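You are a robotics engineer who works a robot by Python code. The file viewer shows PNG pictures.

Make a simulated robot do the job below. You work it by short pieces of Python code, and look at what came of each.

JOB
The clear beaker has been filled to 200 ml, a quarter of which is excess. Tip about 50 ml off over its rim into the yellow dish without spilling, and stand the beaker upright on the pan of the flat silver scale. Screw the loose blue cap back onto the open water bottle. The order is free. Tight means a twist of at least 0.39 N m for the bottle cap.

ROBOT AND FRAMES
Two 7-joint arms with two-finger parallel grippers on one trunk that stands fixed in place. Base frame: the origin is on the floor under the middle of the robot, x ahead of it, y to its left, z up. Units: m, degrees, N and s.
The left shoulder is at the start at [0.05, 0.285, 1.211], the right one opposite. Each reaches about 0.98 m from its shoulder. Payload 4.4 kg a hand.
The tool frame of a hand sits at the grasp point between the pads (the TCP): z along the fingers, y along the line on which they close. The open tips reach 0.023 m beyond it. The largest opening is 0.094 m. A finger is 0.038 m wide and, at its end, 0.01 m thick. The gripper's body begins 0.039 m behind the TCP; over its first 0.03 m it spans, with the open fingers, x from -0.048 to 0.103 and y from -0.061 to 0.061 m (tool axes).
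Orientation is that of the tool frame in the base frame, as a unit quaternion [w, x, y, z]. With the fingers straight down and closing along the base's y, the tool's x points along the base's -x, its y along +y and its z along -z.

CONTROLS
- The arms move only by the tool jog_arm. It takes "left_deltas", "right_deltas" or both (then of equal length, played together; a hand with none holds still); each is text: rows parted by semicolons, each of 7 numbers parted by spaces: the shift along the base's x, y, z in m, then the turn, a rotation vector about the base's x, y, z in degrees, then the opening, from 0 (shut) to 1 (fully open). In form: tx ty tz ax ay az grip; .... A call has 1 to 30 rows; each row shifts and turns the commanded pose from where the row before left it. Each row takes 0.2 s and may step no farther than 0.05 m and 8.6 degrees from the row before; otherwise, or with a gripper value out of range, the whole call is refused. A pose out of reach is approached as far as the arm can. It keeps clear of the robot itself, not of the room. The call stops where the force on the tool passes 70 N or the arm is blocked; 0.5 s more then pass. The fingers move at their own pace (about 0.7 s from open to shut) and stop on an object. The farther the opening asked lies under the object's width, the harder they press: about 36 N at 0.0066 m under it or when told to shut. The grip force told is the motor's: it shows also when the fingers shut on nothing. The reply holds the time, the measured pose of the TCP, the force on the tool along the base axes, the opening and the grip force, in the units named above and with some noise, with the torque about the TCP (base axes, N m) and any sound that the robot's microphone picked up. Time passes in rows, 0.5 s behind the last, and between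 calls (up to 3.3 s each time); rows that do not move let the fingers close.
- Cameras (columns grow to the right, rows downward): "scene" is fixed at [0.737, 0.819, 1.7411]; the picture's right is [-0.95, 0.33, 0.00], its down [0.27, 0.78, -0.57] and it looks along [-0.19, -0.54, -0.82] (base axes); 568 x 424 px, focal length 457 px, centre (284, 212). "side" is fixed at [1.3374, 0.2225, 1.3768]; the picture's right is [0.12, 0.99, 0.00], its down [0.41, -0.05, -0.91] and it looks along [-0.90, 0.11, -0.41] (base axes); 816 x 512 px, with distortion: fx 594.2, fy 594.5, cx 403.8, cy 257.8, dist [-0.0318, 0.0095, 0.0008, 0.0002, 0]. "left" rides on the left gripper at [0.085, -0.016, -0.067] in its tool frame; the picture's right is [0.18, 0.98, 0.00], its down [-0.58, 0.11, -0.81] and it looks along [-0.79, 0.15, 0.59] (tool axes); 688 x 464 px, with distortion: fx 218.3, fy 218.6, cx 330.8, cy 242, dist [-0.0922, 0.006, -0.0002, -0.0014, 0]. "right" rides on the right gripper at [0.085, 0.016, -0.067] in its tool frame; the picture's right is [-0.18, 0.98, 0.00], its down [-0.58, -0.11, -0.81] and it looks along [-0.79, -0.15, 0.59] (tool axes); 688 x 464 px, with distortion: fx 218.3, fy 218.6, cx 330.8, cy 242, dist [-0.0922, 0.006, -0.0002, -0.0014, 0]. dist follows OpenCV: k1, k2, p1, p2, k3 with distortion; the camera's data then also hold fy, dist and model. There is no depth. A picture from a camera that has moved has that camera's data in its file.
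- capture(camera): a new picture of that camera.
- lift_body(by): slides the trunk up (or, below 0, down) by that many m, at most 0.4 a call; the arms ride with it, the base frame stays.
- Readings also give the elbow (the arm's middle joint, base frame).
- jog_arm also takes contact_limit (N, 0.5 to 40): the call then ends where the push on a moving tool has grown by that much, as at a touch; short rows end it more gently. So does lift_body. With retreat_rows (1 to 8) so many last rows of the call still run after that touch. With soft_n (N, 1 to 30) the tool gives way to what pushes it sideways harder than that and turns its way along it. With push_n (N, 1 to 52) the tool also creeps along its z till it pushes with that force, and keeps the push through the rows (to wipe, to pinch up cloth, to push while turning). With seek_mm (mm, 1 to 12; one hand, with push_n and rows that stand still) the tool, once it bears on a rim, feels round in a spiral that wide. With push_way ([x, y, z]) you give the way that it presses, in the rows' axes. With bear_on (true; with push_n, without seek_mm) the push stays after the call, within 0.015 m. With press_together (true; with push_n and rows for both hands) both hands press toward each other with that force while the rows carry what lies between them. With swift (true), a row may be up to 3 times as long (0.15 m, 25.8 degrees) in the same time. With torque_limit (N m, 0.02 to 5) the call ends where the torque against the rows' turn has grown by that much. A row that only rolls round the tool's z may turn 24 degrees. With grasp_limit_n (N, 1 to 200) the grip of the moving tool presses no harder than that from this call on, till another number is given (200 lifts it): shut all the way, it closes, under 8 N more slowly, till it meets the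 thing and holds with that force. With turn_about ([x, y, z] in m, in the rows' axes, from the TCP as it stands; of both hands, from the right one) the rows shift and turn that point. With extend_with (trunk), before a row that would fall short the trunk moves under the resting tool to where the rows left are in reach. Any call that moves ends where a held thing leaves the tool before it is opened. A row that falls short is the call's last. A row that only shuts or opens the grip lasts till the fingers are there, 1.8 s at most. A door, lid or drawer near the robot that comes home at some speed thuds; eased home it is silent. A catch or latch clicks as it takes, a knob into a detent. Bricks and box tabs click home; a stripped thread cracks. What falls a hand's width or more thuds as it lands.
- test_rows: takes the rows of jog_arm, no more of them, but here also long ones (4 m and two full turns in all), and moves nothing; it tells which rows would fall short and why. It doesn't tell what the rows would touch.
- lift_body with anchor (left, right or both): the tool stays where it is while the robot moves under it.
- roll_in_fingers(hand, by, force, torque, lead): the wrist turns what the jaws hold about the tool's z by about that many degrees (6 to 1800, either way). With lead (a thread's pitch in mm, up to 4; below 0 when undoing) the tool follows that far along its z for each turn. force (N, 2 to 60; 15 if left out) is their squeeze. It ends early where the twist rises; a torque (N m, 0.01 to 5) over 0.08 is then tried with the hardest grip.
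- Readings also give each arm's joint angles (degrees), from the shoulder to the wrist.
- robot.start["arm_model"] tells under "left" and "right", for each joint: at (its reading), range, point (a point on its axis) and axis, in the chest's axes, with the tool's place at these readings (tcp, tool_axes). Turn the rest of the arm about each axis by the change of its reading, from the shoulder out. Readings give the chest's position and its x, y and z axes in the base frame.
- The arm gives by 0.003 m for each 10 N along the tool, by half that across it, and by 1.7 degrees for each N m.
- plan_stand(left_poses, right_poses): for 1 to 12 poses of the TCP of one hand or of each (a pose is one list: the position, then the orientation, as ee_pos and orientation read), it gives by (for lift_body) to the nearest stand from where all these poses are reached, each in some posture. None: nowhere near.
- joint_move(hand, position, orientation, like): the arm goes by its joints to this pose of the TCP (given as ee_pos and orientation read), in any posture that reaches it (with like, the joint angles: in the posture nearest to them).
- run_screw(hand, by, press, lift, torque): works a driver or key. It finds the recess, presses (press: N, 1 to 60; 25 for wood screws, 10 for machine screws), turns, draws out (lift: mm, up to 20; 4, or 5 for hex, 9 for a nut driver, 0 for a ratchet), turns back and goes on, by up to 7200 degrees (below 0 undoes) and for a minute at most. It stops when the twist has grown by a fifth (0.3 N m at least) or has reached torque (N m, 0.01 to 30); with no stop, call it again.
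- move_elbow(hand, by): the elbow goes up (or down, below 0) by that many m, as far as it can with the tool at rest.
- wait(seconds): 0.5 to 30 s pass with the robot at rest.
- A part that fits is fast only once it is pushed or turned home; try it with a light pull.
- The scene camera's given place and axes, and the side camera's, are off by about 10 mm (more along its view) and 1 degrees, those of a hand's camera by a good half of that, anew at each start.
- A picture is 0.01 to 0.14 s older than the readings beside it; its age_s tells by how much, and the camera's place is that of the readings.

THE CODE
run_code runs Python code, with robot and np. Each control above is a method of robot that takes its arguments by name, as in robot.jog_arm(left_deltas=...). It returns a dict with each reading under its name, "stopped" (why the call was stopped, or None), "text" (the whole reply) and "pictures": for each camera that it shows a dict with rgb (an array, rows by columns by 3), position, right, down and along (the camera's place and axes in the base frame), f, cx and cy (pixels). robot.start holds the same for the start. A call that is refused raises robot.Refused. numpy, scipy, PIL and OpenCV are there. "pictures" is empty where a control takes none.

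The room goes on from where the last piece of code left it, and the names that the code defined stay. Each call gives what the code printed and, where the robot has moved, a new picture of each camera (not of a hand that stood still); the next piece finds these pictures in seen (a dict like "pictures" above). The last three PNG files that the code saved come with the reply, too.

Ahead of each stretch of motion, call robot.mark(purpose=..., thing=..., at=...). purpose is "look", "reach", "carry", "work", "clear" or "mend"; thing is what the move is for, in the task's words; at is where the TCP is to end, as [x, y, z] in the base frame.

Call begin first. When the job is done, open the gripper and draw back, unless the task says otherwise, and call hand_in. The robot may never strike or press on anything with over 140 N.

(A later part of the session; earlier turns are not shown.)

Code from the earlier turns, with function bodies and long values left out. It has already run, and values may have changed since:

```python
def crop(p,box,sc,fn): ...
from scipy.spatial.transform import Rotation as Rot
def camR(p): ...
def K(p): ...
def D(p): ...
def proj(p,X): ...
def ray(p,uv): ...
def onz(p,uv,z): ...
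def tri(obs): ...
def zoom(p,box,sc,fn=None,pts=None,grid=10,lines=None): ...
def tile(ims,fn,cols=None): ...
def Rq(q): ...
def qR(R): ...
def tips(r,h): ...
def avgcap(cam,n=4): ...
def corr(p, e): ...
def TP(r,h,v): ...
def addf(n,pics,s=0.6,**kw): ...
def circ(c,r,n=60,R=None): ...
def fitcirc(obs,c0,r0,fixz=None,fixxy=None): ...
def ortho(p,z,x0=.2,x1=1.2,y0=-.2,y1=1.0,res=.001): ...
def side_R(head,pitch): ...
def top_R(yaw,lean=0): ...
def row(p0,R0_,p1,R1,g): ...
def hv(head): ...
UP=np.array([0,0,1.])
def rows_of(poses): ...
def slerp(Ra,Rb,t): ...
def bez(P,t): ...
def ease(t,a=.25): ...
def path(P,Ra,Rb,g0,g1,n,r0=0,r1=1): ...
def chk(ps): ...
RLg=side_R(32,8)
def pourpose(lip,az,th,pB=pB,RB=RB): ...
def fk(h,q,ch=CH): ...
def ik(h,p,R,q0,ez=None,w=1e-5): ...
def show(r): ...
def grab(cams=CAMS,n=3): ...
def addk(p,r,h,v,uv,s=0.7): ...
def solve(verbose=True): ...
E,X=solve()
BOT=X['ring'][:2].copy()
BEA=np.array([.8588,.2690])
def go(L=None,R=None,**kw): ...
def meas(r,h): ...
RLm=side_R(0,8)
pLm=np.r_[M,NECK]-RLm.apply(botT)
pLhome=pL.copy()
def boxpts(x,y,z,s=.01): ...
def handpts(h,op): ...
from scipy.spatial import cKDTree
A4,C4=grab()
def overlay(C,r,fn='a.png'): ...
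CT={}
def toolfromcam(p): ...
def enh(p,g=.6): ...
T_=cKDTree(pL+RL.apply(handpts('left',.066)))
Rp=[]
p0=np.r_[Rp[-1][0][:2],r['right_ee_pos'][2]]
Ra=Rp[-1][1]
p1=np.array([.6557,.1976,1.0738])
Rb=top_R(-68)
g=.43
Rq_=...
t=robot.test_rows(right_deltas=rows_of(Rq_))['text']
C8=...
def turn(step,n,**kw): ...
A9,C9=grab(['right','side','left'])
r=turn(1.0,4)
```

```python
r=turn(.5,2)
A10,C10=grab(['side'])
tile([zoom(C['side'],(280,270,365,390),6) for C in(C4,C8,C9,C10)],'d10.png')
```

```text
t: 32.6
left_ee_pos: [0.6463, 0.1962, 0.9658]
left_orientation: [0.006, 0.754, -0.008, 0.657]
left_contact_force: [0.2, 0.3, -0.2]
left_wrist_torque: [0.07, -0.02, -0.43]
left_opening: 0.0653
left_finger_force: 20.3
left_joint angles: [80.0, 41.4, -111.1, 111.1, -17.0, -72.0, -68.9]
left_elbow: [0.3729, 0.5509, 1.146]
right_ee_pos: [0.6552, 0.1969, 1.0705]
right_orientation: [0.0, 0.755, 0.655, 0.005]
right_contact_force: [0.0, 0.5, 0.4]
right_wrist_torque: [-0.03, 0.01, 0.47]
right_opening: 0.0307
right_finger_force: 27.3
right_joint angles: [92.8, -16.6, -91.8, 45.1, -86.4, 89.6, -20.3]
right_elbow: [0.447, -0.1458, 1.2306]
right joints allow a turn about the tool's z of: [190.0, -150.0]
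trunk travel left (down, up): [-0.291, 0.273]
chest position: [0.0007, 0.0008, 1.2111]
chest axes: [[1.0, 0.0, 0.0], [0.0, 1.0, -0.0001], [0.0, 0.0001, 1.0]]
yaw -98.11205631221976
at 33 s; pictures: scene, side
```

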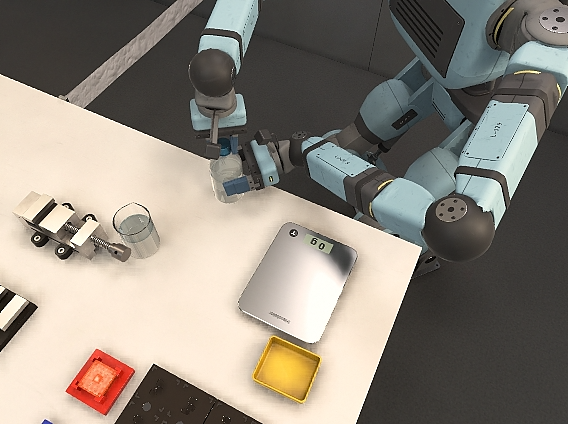

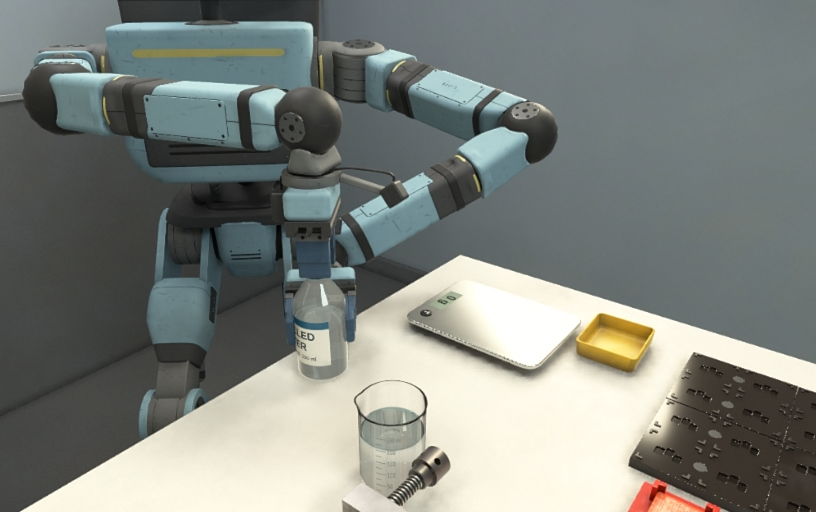

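View /workdir/runs/start0/d10.png

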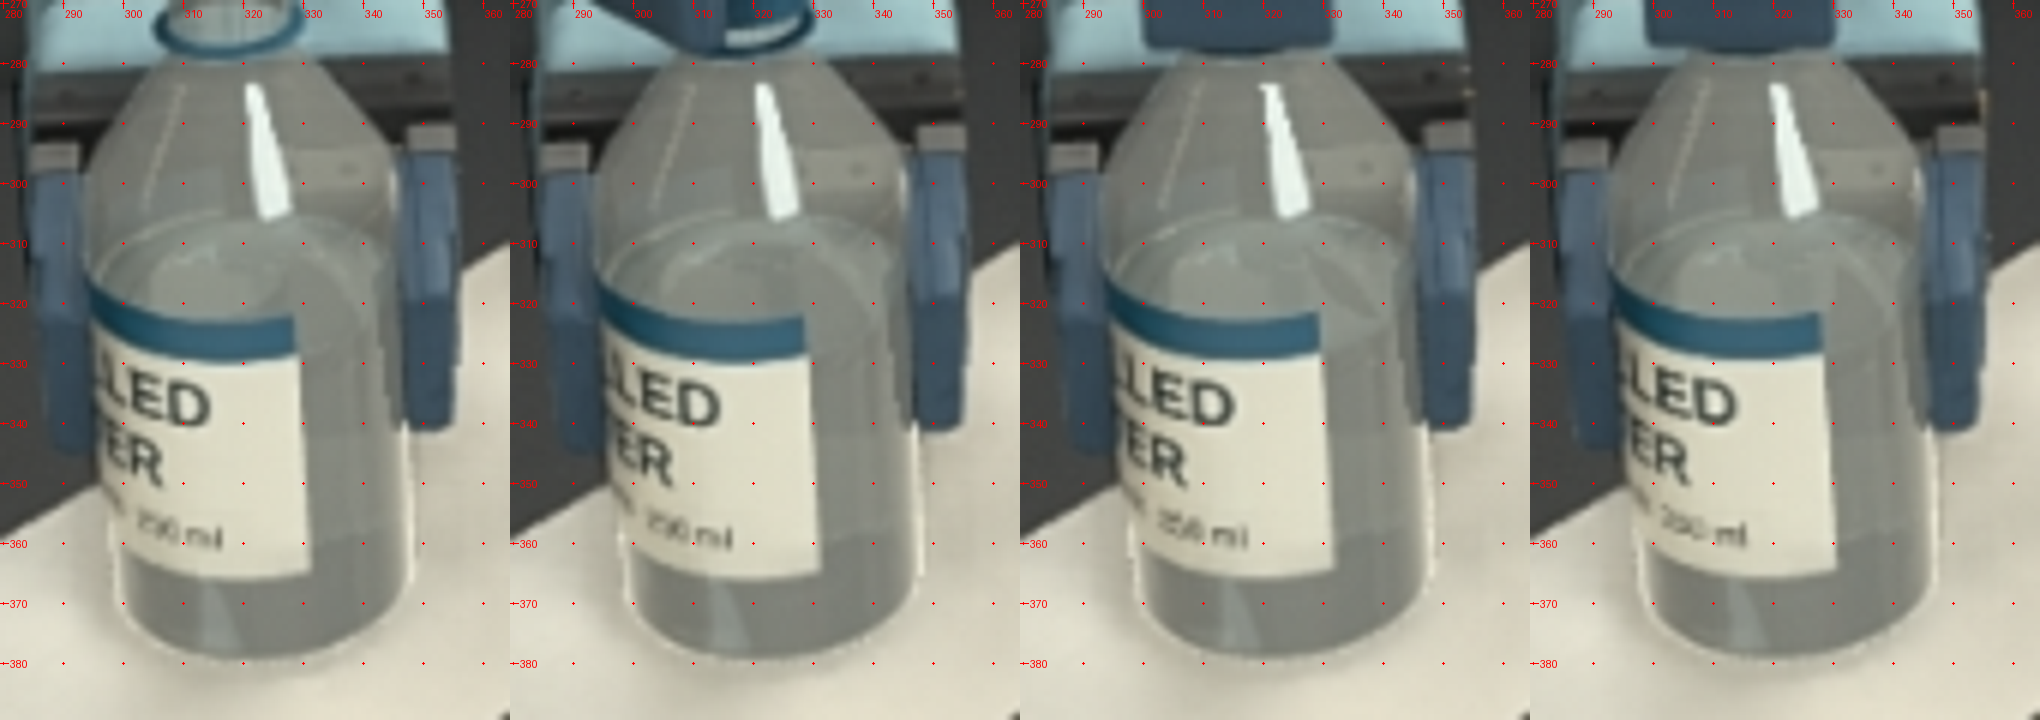

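```python
r=turn(1.0,4)
```

```text
t: 33.6
left_ee_pos: [0.6464, 0.1962, 0.9657]
left_orientation: [0.006, 0.754, -0.008, 0.657]
left_contact_force: [1.1, 0.1, 0.5]
left_wrist_torque: [-0.06, 0.04, -0.51]
left_opening: 0.0653
left_finger_force: 20.0
left_joint angles: [80.0, 41.5, -111.0, 111.1, -17.0, -71.7, -68.8]
left_elbow: [0.3702, 0.552, 1.1514]
right_ee_pos: [0.6555, 0.1971, 1.0704]
right_orientation: [0.0, 0.777, 0.629, 0.002]
right_contact_force: [0.3, -0.1, -0.2]
right_wrist_torque: [-0.01, 0.0, 0.54]
right_opening: 0.0306
right_finger_force: 27.2
right_joint angles: [92.8, -16.8, -91.9, 44.7, -86.3, 89.8, -16.6]
right_elbow: [0.4479, -0.144, 1.2292]
right joints allow a turn about the tool's z of: [190.0, -150.0]
trunk travel left (down, up): [-0.291, 0.273]
chest position: [0.0008, 0.0007, 1.2111]
chest axes: [[1.0, 0.0, -0.0001], [0.0, 1.0, 0.0], [0.0001, 0.0, 1.0]]
yaw -102.01778761356591
at 34 s; pictures: scene, right, side
```

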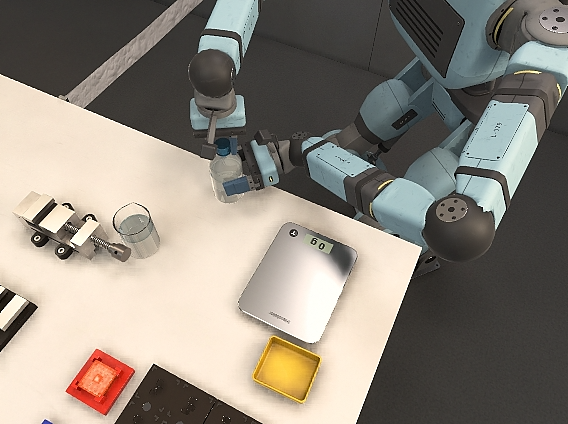

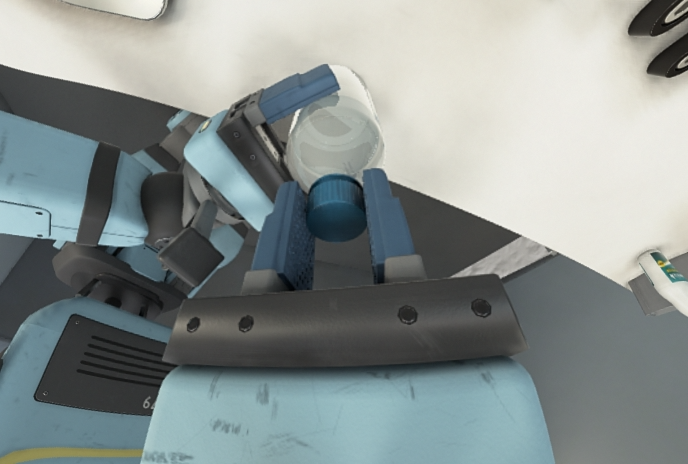

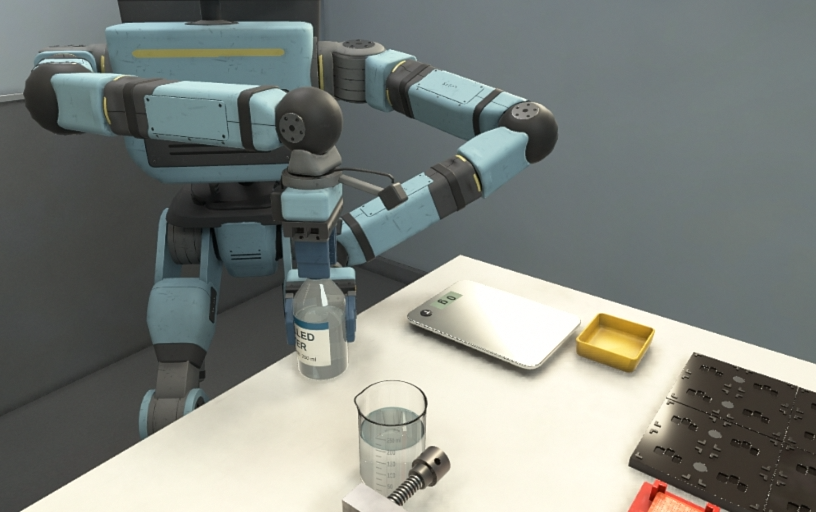

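```python
pR,RR=meas(r,'right');park=np.array([.56,-.03,1.19])
Rp=[(pR,RR,0),(pR,RR,.47)]+path([pR,pR+.07*UP,pR+.12*UP,park],RR,RR,.47,.47,12)[1:]
Rp=[(p,R,g if p[2]<1.14 else 1) for p,R,g in Rp]
print(chk(Rp),[float(round(T_.query(p+R.apply(handpts('right',max(.031,g*.094))))[0].min(),3)) for p,R,g in Rp])
robot.mark(purpose='clear',thing='blue cap',at=park.tolist())
r=go(None,Rp);r11=r
A11,C11=grab(['left','side','scene'])
tile([zoom(enh(C11['side']),(285,230,355,295),9),zoom(enh(C11['scene']),(195,120,250,175),11),zoom(C11['left'],(300,0,500,160),3.5,grid=20)],'d11.png')
```

```text
(np.float64(0.053092077496425916), np.float64(0.0)) [0.016, 0.009, 0.009, 0.01, 0.013, 0.018, 0.028, 0.043, 0.059, 0.084, 0.124, 0.169, 0.184, 0.191]
Traceback (most recent call last):
  File "code32", line 7, in <module>
    r=go(None,Rp);r11=r
  File "code14", line 12, in go
    r=show(robot.jog_arm(**a,**kw))
           ~~~~~~~~~~~~~^^^^^^^^^^
Refused: row 10 steps farther than a row can; nothing moved
at 34 s; pictures: scene, side
```

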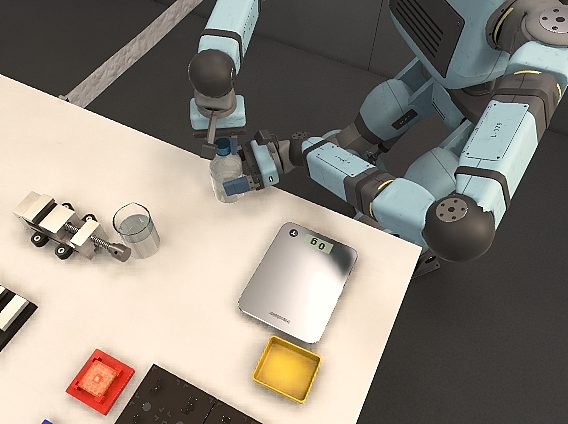

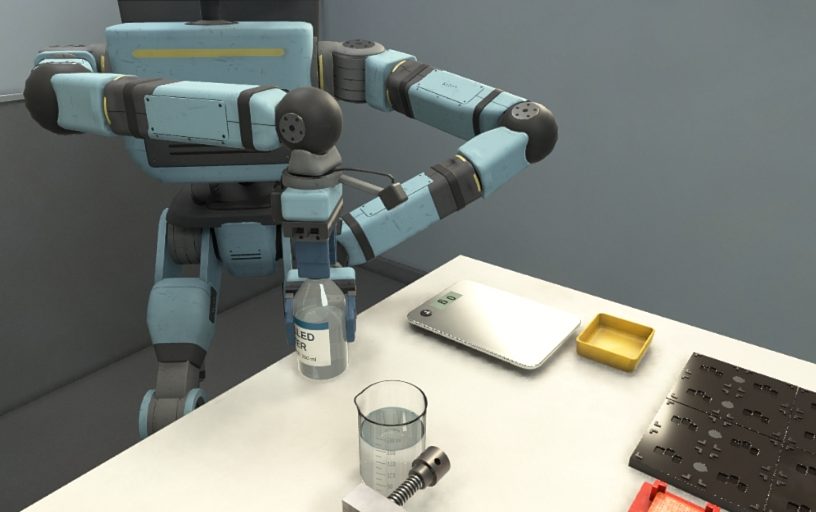

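View /workdir/runs/start0/d11.png

```text
The path /workdir/runs/start0/d11.png does not exist. Please provide a valid path.
```

```python
Rp=[(pR,RR,0),(pR,RR,.47)]+path([pR,pR+.08*UP,pR+.12*UP+[-.01,-.05,0],park],RR,RR,.47,.47,13)[1:]
Rp=[(p,R,g if p[2]<1.14 else 1) for p,R,g in Rp]
print(chk(Rp),[float(round(T_.query(p+R.apply(handpts('right',max(.031,g*.094))))[0].min(),3)) for p,R,g in Rp])
robot.mark(purpose='clear',thing='blue cap',at=park.tolist())
r=go(None,Rp);r11=r
A11,C11=grab(['left','side','scene'])
tile([zoom(enh(C11['side']),(285,230,355,295),9),zoom(enh(C11['scene']),(195,120,250,175),11),zoom(C11['left'],(300,0,500,160),3.5,grid=20)],'d11.png')
```

```text
(np.float64(0.044016256341089056), np.float64(0.0)) [0.016, 0.009, 0.009, 0.009, 0.013, 0.017, 0.031, 0.041, 0.059, 0.082, 0.111, 0.149, 0.175, 0.187, 0.191]
t: 37.1
left_ee_pos: [0.6463, 0.1962, 0.9657]
left_orientation: [0.002, 0.754, -0.003, 0.656]
left_contact_force: [-0.2, 0.0, -0.8]
left_wrist_torque: [-0.03, 0.03, -0.02]
left_opening: 0.0653
left_finger_force: 19.7
left_joint angles: [79.9, 41.2, -110.9, 111.1, -16.5, -72.7, -69.0]
left_elbow: [0.3721, 0.5471, 1.1474]
right_ee_pos: [0.5606, -0.031, 1.1886]
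right_orientation: [-0.002, 0.783, 0.622, 0.004]
right_contact_force: [-0.3, 0.2, -0.5]
right_wrist_torque: [0.0, 0.0, 0.0]
right_opening: 0.094
right_finger_force: 0.0
right_joint angles: [100.9, 19.9, -84.4, 94.2, -79.0, 97.9, -1.4]
right_elbow: [0.4465, -0.4102, 1.2884]
right joints allow a turn about the tool's z of: [210.0, -170.0]
trunk travel left (down, up): [-0.291, 0.273]
chest position: [0.0007, 0.0008, 1.2111]
chest axes: [[1.0, -0.0001, 0.0], [0.0001, 1.0, -0.0001], [0.0, 0.0001, 1.0]]
at 37 s; pictures: scene, right, side
```

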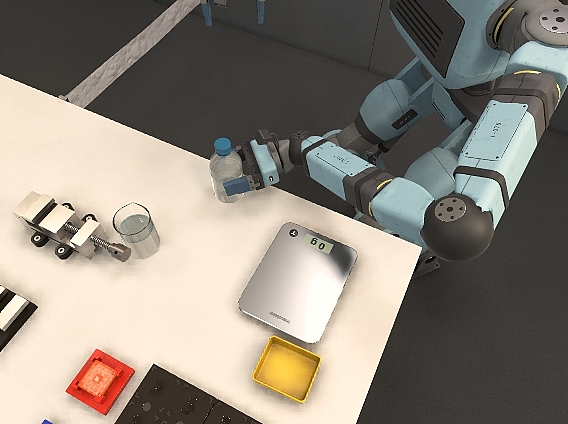

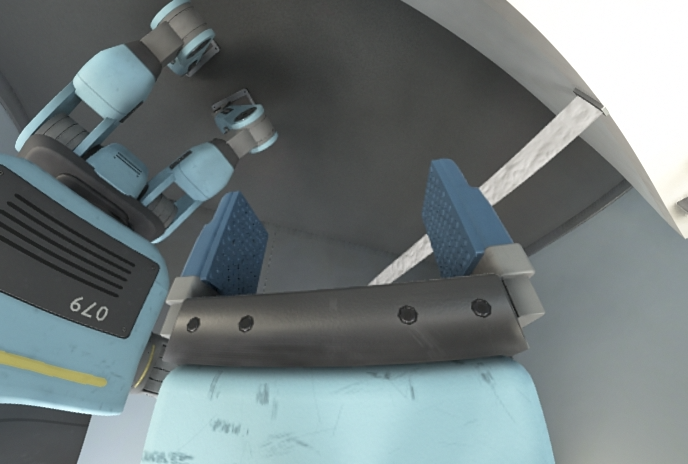

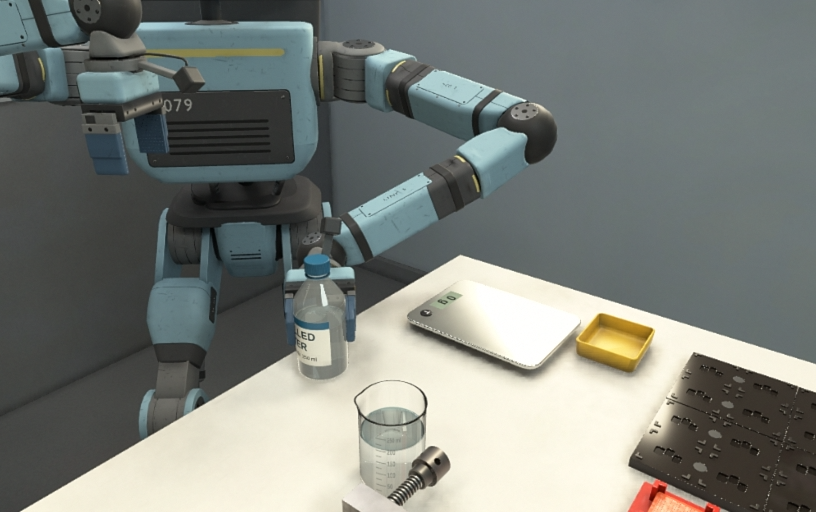

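View /workdir/runs/start0/d11.png

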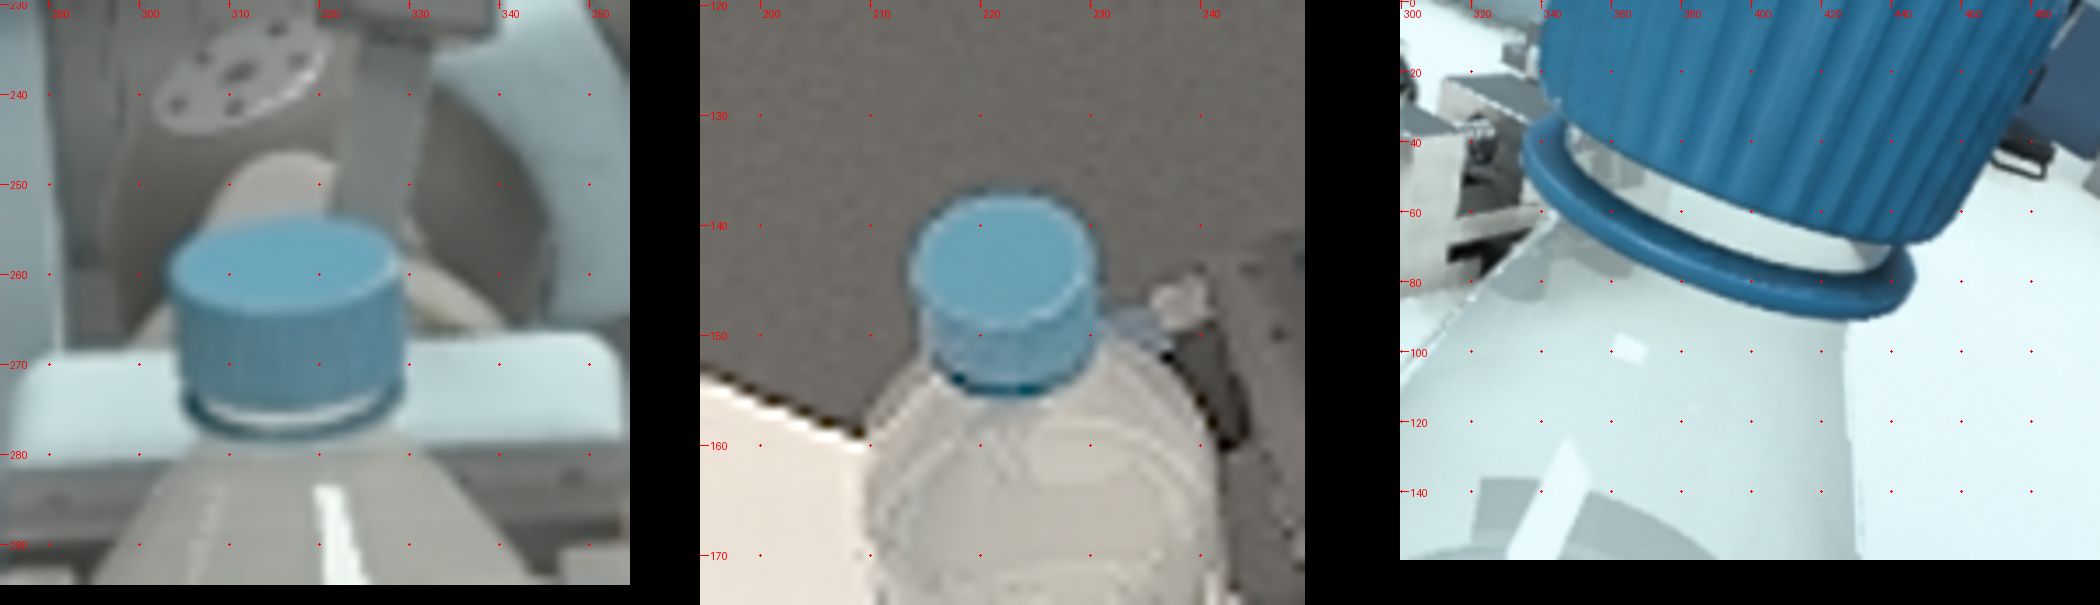

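```python
L=C11['left']
rg=fitcirc([(L,[(334.5,44),(343,61),(360,72.5),(380,82),(400,88.3),(425,91.3),(440,88),(446.8,79)])],[.656,.197,1.04],.0157,fixz=1.0385);print(rg)
cbp=[(341,25),(350,35),(360,41),(380,51.5),(400,59.5),(420,65.7),(440,69.3),(452,68.3),(459,63)]
for uv in cbp:
    d=ray(L,uv);o_=L['position'][:2]-rg[0][:2];a=d[:2]@d[:2];b=o_@d[:2];D_=b*b-a*(o_@o_-(rg[1]-.0002)**2)
    P=L['position']+d*(-b-np.sqrt(max(D_,0)))/a;print(uv,round(np.degrees(np.arctan2(*(P-rg[0])[[1,0]]))),round((P[2]-rg[0][2])*1000,2))
# beaker grasp clearance
kax=np.array([-.735,.67,-.1]);kax/=np.linalg.norm(kax);Rk=Rot.align_vectors([kax],[[0,0,1]])[0]
KN=np.vstack([circ(X['knobend']-s*kax,r_,40,Rk) for s in np.arange(0,.024,.002) for r_ in(.0152,.012,.008,.004)])
BK=np.vstack([circ([*BEA,z],.0345,80) for z in np.arange(.9,.992,.003)]+[circ([*BEA,.9935],.036,120)])
def hp2(op):
    o=op/2
    F=np.vstack([boxpts((-.019,.019),(s*o+min(0,s*.01),s*o+max(0,s*.01)),(0,.023),.002) for s in(-1,1)]+[boxpts((-.02,.02),(s*o+min(0,s*.014),s*o+max(0,s*.014)),(-.04,0),.003) for s in(-1,1)])
    B=np.vstack([boxpts((-.025,.025),(-.05,.05),(-.06,-.039),.003),boxpts((-.03,.03),(-.05,.05),(-.1,-.06),.005),boxpts((-.048,-.03),(-.018,.018),(-.088,-.045),.006)]);return F,B
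for head in(-13,-6,0):
  for pit,sh in((12,.008),(16,.010),(20,.012)):
    R=side_R(head,pit);p=np.r_[BEA,.951]-sh*hv(head);F,B=hp2(.088);F2,_=hp2(.068)
    print(head,pit,'knob %.4f %.4f'%(cKDTree(KN).query(p+R.apply(F))[0].min(),cKDTree(KN).query(p+R.apply(F2))[0].min()),'body-beaker %.4f'%cKDTree(BK).query(p+R.apply(B))[0].min(),'low %.4f'%(p+R.apply(B))[:,2].min())
print(np.degrees(np.arctan2(*(X['spout'][:2]-BEA)[::-1])),np.linalg.norm(X['spout'][:2]-BEA))
zoom(L,(215,0,345,130),8,'d12.png',pts=proj(L,np.vstack([circ([*BEA,.9932],.0351),circ([*BEA,.960],.0328),circ([*BEA,.902],.034),[X['spout']],circ(X['knobend'],.015,R=Rk)])))
```

```text
(array([0.6519, 0.1949, 1.0385]), np.float64(0.015498969368849331), array([-0.4,  0.1,  0.2,  0.4,  0.2, -0.5, -0.7,  0.7]))
(341, 25) 106 5.69
(350, 35) 123 5.31
(360, 41) 135 5.33
(380, 51.5) 154 5.21
(400, 59.5) 170 5.17
(420, 65.7) -173 5.15
(440, 69.3) -152 5.16
(452, 68.3) -133 5.22
(459, 63) -119 5.99
-13 12 knob 0.0008 0.0002 body-beaker 0.0065 low 0.9134
-13 16 knob 0.0009 0.0002 body-beaker 0.0062 low 0.9173
-13 20 knob 0.0015 0.0009 body-beaker 0.0057 low 0.9213
-6 12 knob 0.0050 0.0021 body-beaker 0.0065 low 0.9134
-6 16 knob 0.0060 0.0035 body-beaker 0.0063 low 0.9173
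-6 20 knob 0.0067 0.0048 body-beaker 0.0057 low 0.9213
0 12 knob 0.0097 0.0055 body-beaker 0.0065 low 0.9134
0 16 knob 0.0106 0.0070 body-beaker 0.0062 low 0.9173
0 20 knob 0.0113 0.0082 body-beaker 0.0057 low 0.9213
-102.82517579420933 0.037456917237341895
at 37 s; pictures: d12.png
```

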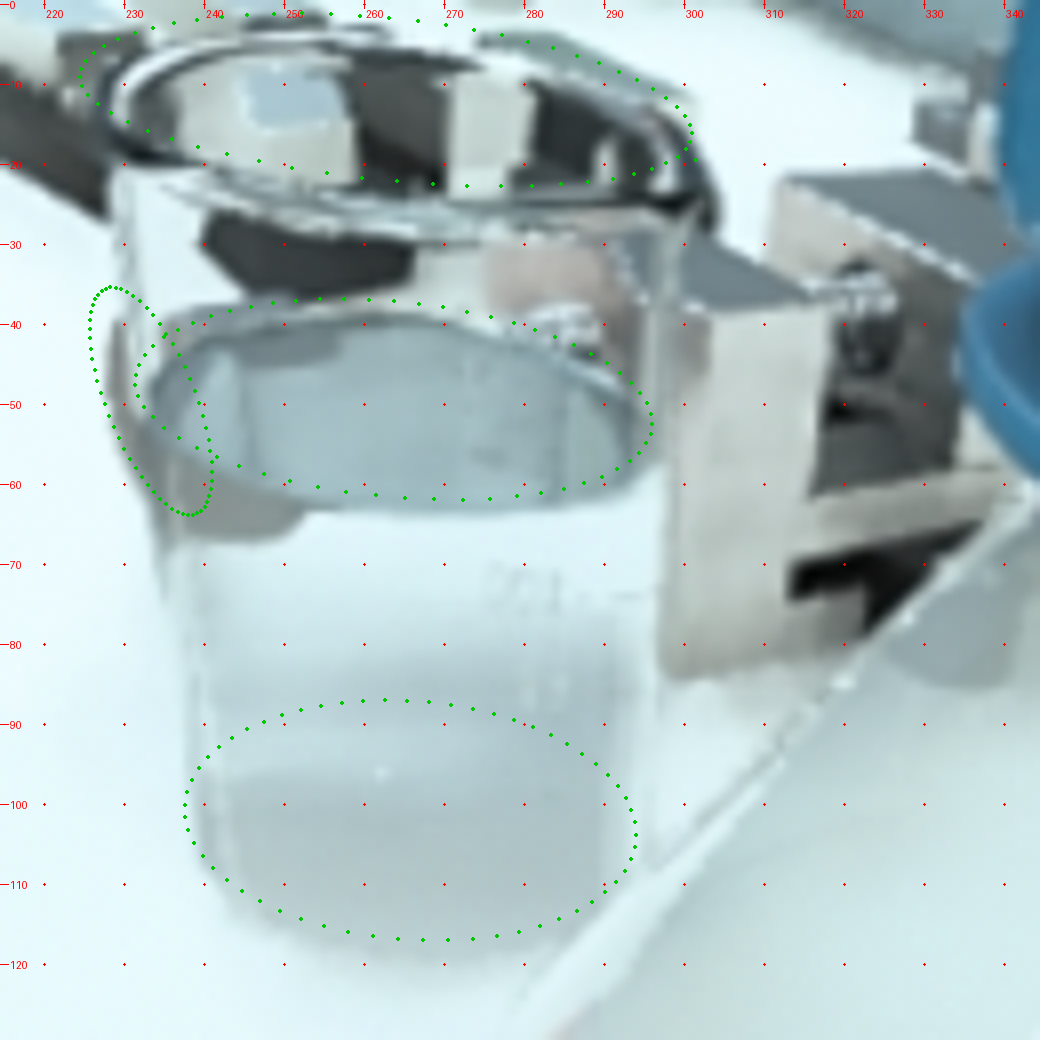

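View /workdir/runs/start0/d12.png

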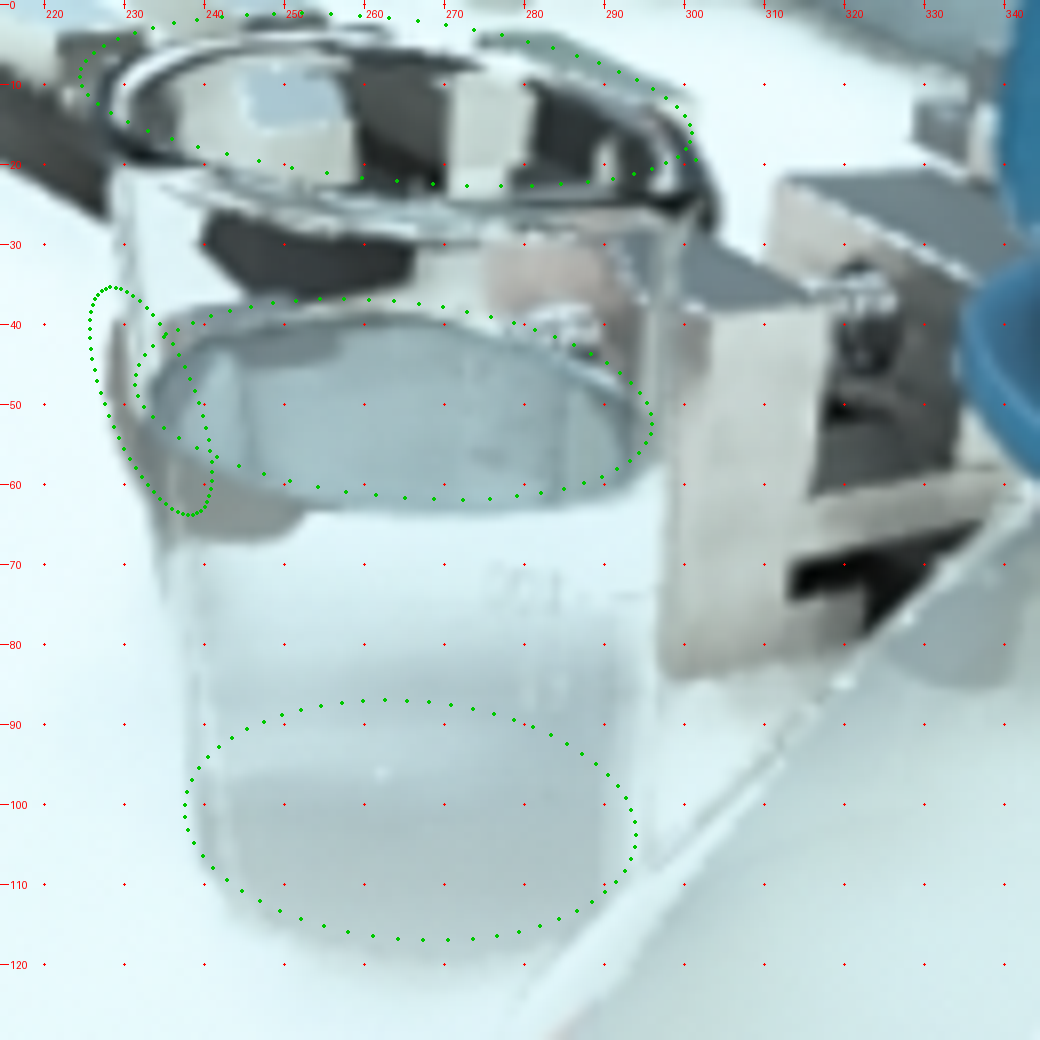

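```python
pH=pLhome.copy()
Lp=path([pLm,pLm+.04*UP,(pH+pLm)/2+.03*UP,pH+.05*UP,pH+.012*UP,pH],RLm,RLg,0,0,18,.1,.85);Lp+=[Lp[-1]]*2
t=robot.test_rows(left_deltas=rows_of(Lp))['text'];print(chk(Lp),t)
if t.startswith('every'):
    robot.mark(purpose='carry',thing='water bottle',at=pH.tolist())
    r=go(Lp);r12=r
```

```text
(np.float64(0.038689179212999775), np.float64(3.160493827160501)) every row is in reach
t: 41.1
left_ee_pos: [0.7705, 0.4726, 0.9664]
left_orientation: [-0.18, 0.726, 0.206, 0.631]
left_contact_force: [-0.1, 0.0, -1.5]
left_mean force: [-0.14, -0.14, -2.84]
left_wrist_torque: [-0.01, 0.01, 0.01]
left_opening: 0.0653
left_finger_force: 19.7
left_joint angles: [81.2, 49.3, -108.1, 84.7, -5.4, -67.5, -66.2]
left_elbow: [0.3346, 0.5926, 1.1584]
right_ee_pos: [0.561, -0.0305, 1.1885]
right_orientation: [-0.001, 0.783, 0.622, 0.003]
right_contact_force: [0.0, -0.4, 0.0]
right_mean force: [-0.44, -0.17, 0.18]
right_wrist_torque: [0.03, 0.04, 0.01]
right_opening: 0.094
right_finger_force: 0.0
right_joint angles: [100.9, 19.8, -84.4, 94.1, -79.0, 98.0, -1.4]
right_elbow: [0.4465, -0.4102, 1.2884]
left joints allow a turn about the tool's z of: [130.0, -350.0]
trunk travel left (down, up): [-0.291, 0.273]
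chest position: [0.001, 0.0009, 1.2106]
chest axes: [[1.0, 0.0, -0.0003], [0.0, 1.0, -0.0002], [0.0003, 0.0002, 1.0]]
at 41 s; pictures: scene, left, side
```

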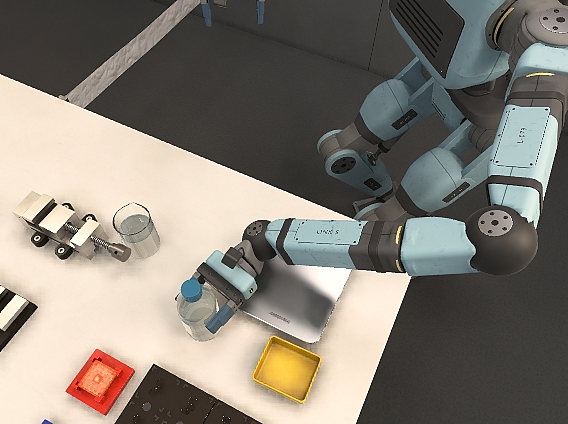

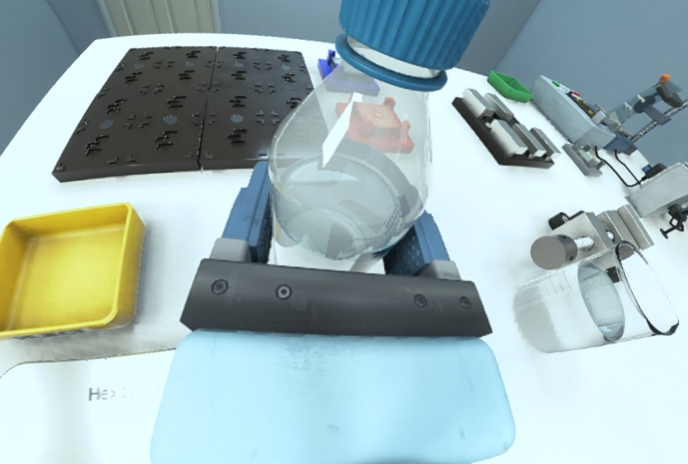

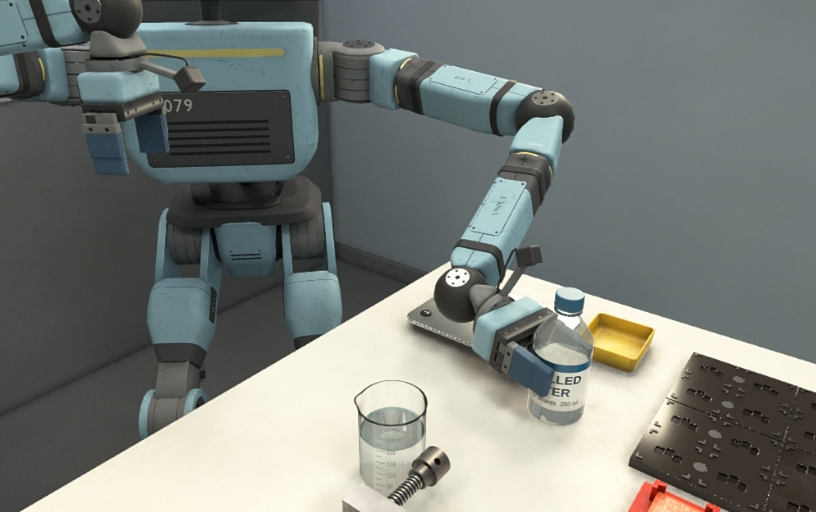

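```python
HB=-2;RB=side_R(HB,20);pB=np.r_[BEA,.951]-.012*hv(HB);pBpre=pB-.05*hv(HB)+.008*UP
p1=pH-.0012*UP
La=[(pH,RLg,0),(p1,RLg,0),(p1,RLg,0),(p1,RLg,1)]
Lb=path([p1,p1-.085*hv(32)+.008*UP,np.array([.685,.40,.985]),np.array([.70,.275,.975]),pBpre],RLg,RB,1,1,15,.2,.95)
BT=np.vstack([circ([*BOT,z],.034 if z<1.0 else .02,60) for z in np.arange(.9,1.062,.004)])
F,B=hp2(.094);H=np.vstack([F,B])
c1=[float(round(cKDTree(BT).query(p+R.apply(H))[0].min(),3)) for p,R,g in Lb];c2=[float(round(cKDTree(BK).query(p+R.apply(H))[0].min(),3)) for p,R,g in Lb]
t=robot.test_rows(left_deltas=rows_of(La+Lb[1:]))['text'];print(c1,c2,chk(Lb),t)
if t.startswith('every') and min(c1)>.007 and min(c2)>.007 and chk(Lb)[0]<.05:
    robot.mark(purpose='clear',thing='water bottle',at=p1.tolist())
    r=robot.jog_arm(left_deltas=rows_of(La));print(r['left_opening'],r['stopped'])
    robot.mark(purpose='reach',thing='clear beaker',at=pB.tolist())
    r=go(Lb);r13=r;print(pBpre)
    A13,C13=grab(['left','side','scene']);L=C13['left']
    zoom(L,(220,40,460,240),5,'d13.png',pts=proj(L,np.vstack([circ([*BEA,.9932],.0351),circ([*BEA,.960],.0328),circ([*BEA,.902],.034),[X['spout']],circ(X['knobend'],.015,R=Rk)])))
```

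```text
[0.011, 0.013, 0.013, 0.015, 0.022, 0.03, 0.037, 0.044, 0.051, 0.061, 0.075, 0.091, 0.103, 0.109, 0.11, 0.111] [0.122, 0.122, 0.122, 0.121, 0.118, 0.113, 0.104, 0.094, 0.083, 0.073, 0.064, 0.055, 0.043, 0.033, 0.026, 0.023] (np.float64(0.026506290007875712), np.float64(4.266249029504844)) every row is in reach
0.0941 None
t: 45.3
left_ee_pos: [0.7978, 0.2694, 0.9596]
left_orientation: [0.011, 0.818, -0.015, 0.575]
left_contact_force: [-0.5, -0.2, 0.4]
left_wrist_torque: [0.03, 0.04, 0.01]
left_opening: 0.0941
left_finger_force: 0.0
left_joint angles: [83.9, 39.4, -108.5, 86.1, 1.6, -42.8, -77.6]
left_elbow: [0.3853, 0.5336, 1.1727]
right_ee_pos: [0.5608, -0.0307, 1.1886]
right_orientation: [-0.001, 0.783, 0.622, 0.003]
right_contact_force: [0.1, -0.6, 1.4]
right_wrist_torque: [0.01, 0.01, -0.03]
right_opening: 0.094
right_finger_force: 0.2
right_joint angles: [100.8, 19.9, -84.4, 94.2, -79.1, 97.9, -1.4]
right_elbow: [0.4465, -0.4102, 1.2884]
left joints allow a turn about the tool's z of: [130.0, -320.0]
trunk travel left (down, up): [-0.291, 0.273]
chest position: [0.0015, -0.0007, 1.2128]
chest axes: [[1.0, 0.0, -0.0001], [0.0, 1.0, 0.0], [0.0001, 0.0, 1.0]]
[0.7968 0.2712 0.959 ]
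at 45 s; pictures: scene, left, side, d13.png
```

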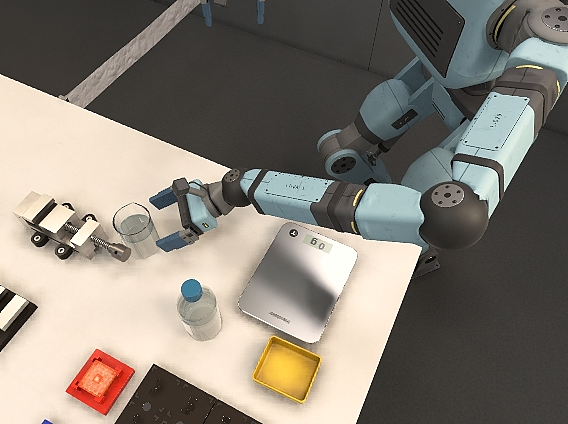

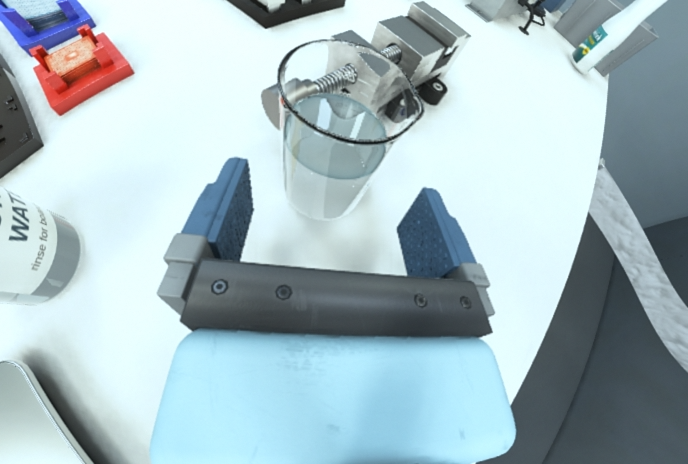

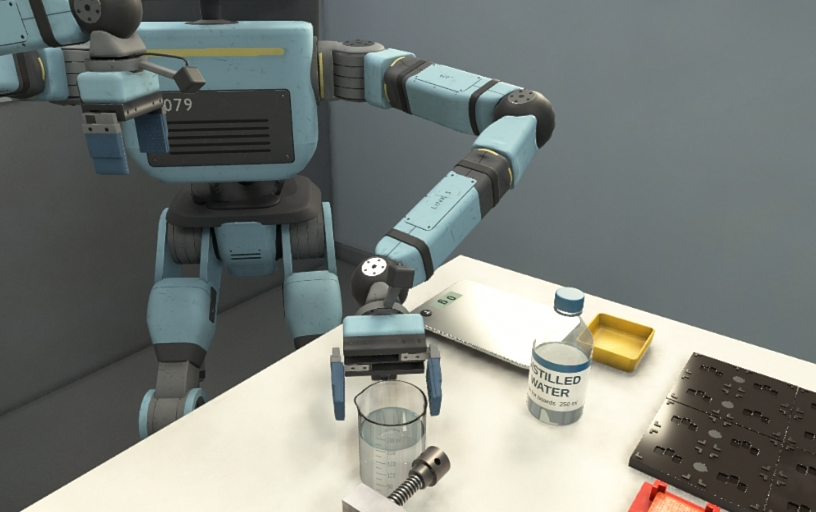

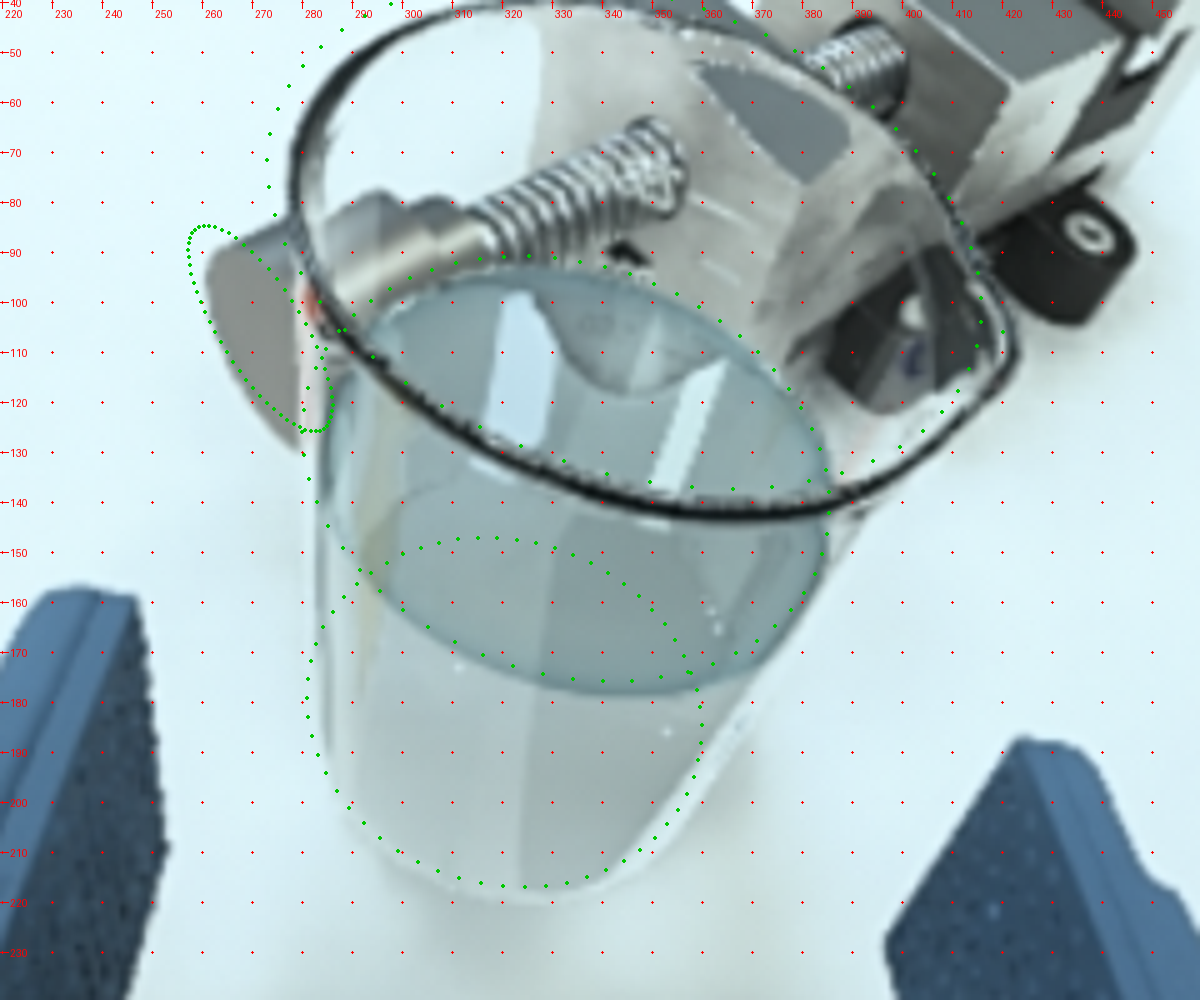

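```python
def handcam(A,r,h='left'):
    p,R=meas(r,h);q=dict(A[h]);q['position']=p+R.apply(CT[h][0]);q['right'],q['down'],q['along']=(R*CT[h][1]).as_matrix().T
    return corr(q,E[h])
L=handcam(A13,r)
rp=[(278.5,75),(285,55.5),(300,44),(283,98),(295,113.5),(320,132),(345,140.7),(370,142.5),(365,46),(385,55.5)]
lp=[(284,132),(327,93),(345,178.5),(385.3,140),(310,170),(300,162),(370,172),(350,98.5),(370,112)]
print('rim',fitcirc([(L,rp)],[*BEA,.993],.035,fixz=.9925),fitcirc([(L,rp)],[*BEA,.993],.035,fixz=.991))
print('lev',fitcirc([(L,lp)],[*BEA,.96],.033,fixz=.96),fitcirc([(L,lp)],[*BEA,.96],.033,fixz=.9585))
print('spout',onz(L,(422,110),.992))
sd,sc=C13['side'],C13['scene']
RIMo=[(sd,[(391,379.7),(410,383.5),(420,390),(425.8,402),(423,413),(410,422),(391,424.8),(370,421),(375,382.3)]),(sc,[(113,220),(116,230),(127,234.4),(140,231),(148,223),(149.6,216),(117,210.5)])]
LEVo=[(sd,[(392,406.3),(360.2,431),(423.5,430),(392,450.3),(370,445.3),(415,444.3)]),(sc,[(138,213.7),(133,242.4),(152.8,225),(119,230),(146,237.7)])]
print(fitcirc(RIMo,[*BEA,.993],.035)[:2],fitcirc(LEVo,[*BEA,.96],.033)[:2])
print(fitcirc(RIMo+[(L,rp)],[*BEA,.993],.035)[:2],fitcirc(LEVo+[(L,lp)],[*BEA,.96],.033)[:2])
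tile([zoom(sd,(320,335,460,440),7,pts=proj(sd,tips(r,'left'))),zoom(sc,(105,175,215,265),8,pts=proj(sc,tips(r,'left')))],'d14.png')
```

```text
rim (array([0.8607, 0.2682, 0.9925]), np.float64(0.03602105820638765), array([-0.7, -0.1,  0.4,  0. ,  0.1,  0.5,  0.2, -0.6, -0.2,  0.2])) (array([0.8628, 0.2677, 0.991 ]), np.float64(0.03677127570830505), array([-0.7, -0.1,  0.4,  0. ,  0.1,  0.6,  0.2, -0.6, -0.2,  0.2]))
lev (array([0.8601, 0.2695, 0.96  ]), np.float64(0.03259585430763828), array([-0.9,  0.8,  0.2, -0.4,  0.5, -0.1,  0.3,  0.2, -0.5])) (array([0.8616, 0.2691, 0.9585]), np.float64(0.033063642349161725), array([-0.9,  0.8,  0.2, -0.4,  0.5, -0.1,  0.3,  0.2, -0.6]))
spout [0.8539 0.2314 0.992 ]
(array([0.8589, 0.2685, 0.9936]), np.float64(0.03529961885405196)) (array([0.8586, 0.2692, 0.9606]), np.float64(0.03304002265310763))
(array([0.8589, 0.2685, 0.9937]), np.float64(0.035332685817959765)) (array([0.8591, 0.2695, 0.9608]), np.float64(0.03269353529260137))
at 45 s; pictures: d14.png
```

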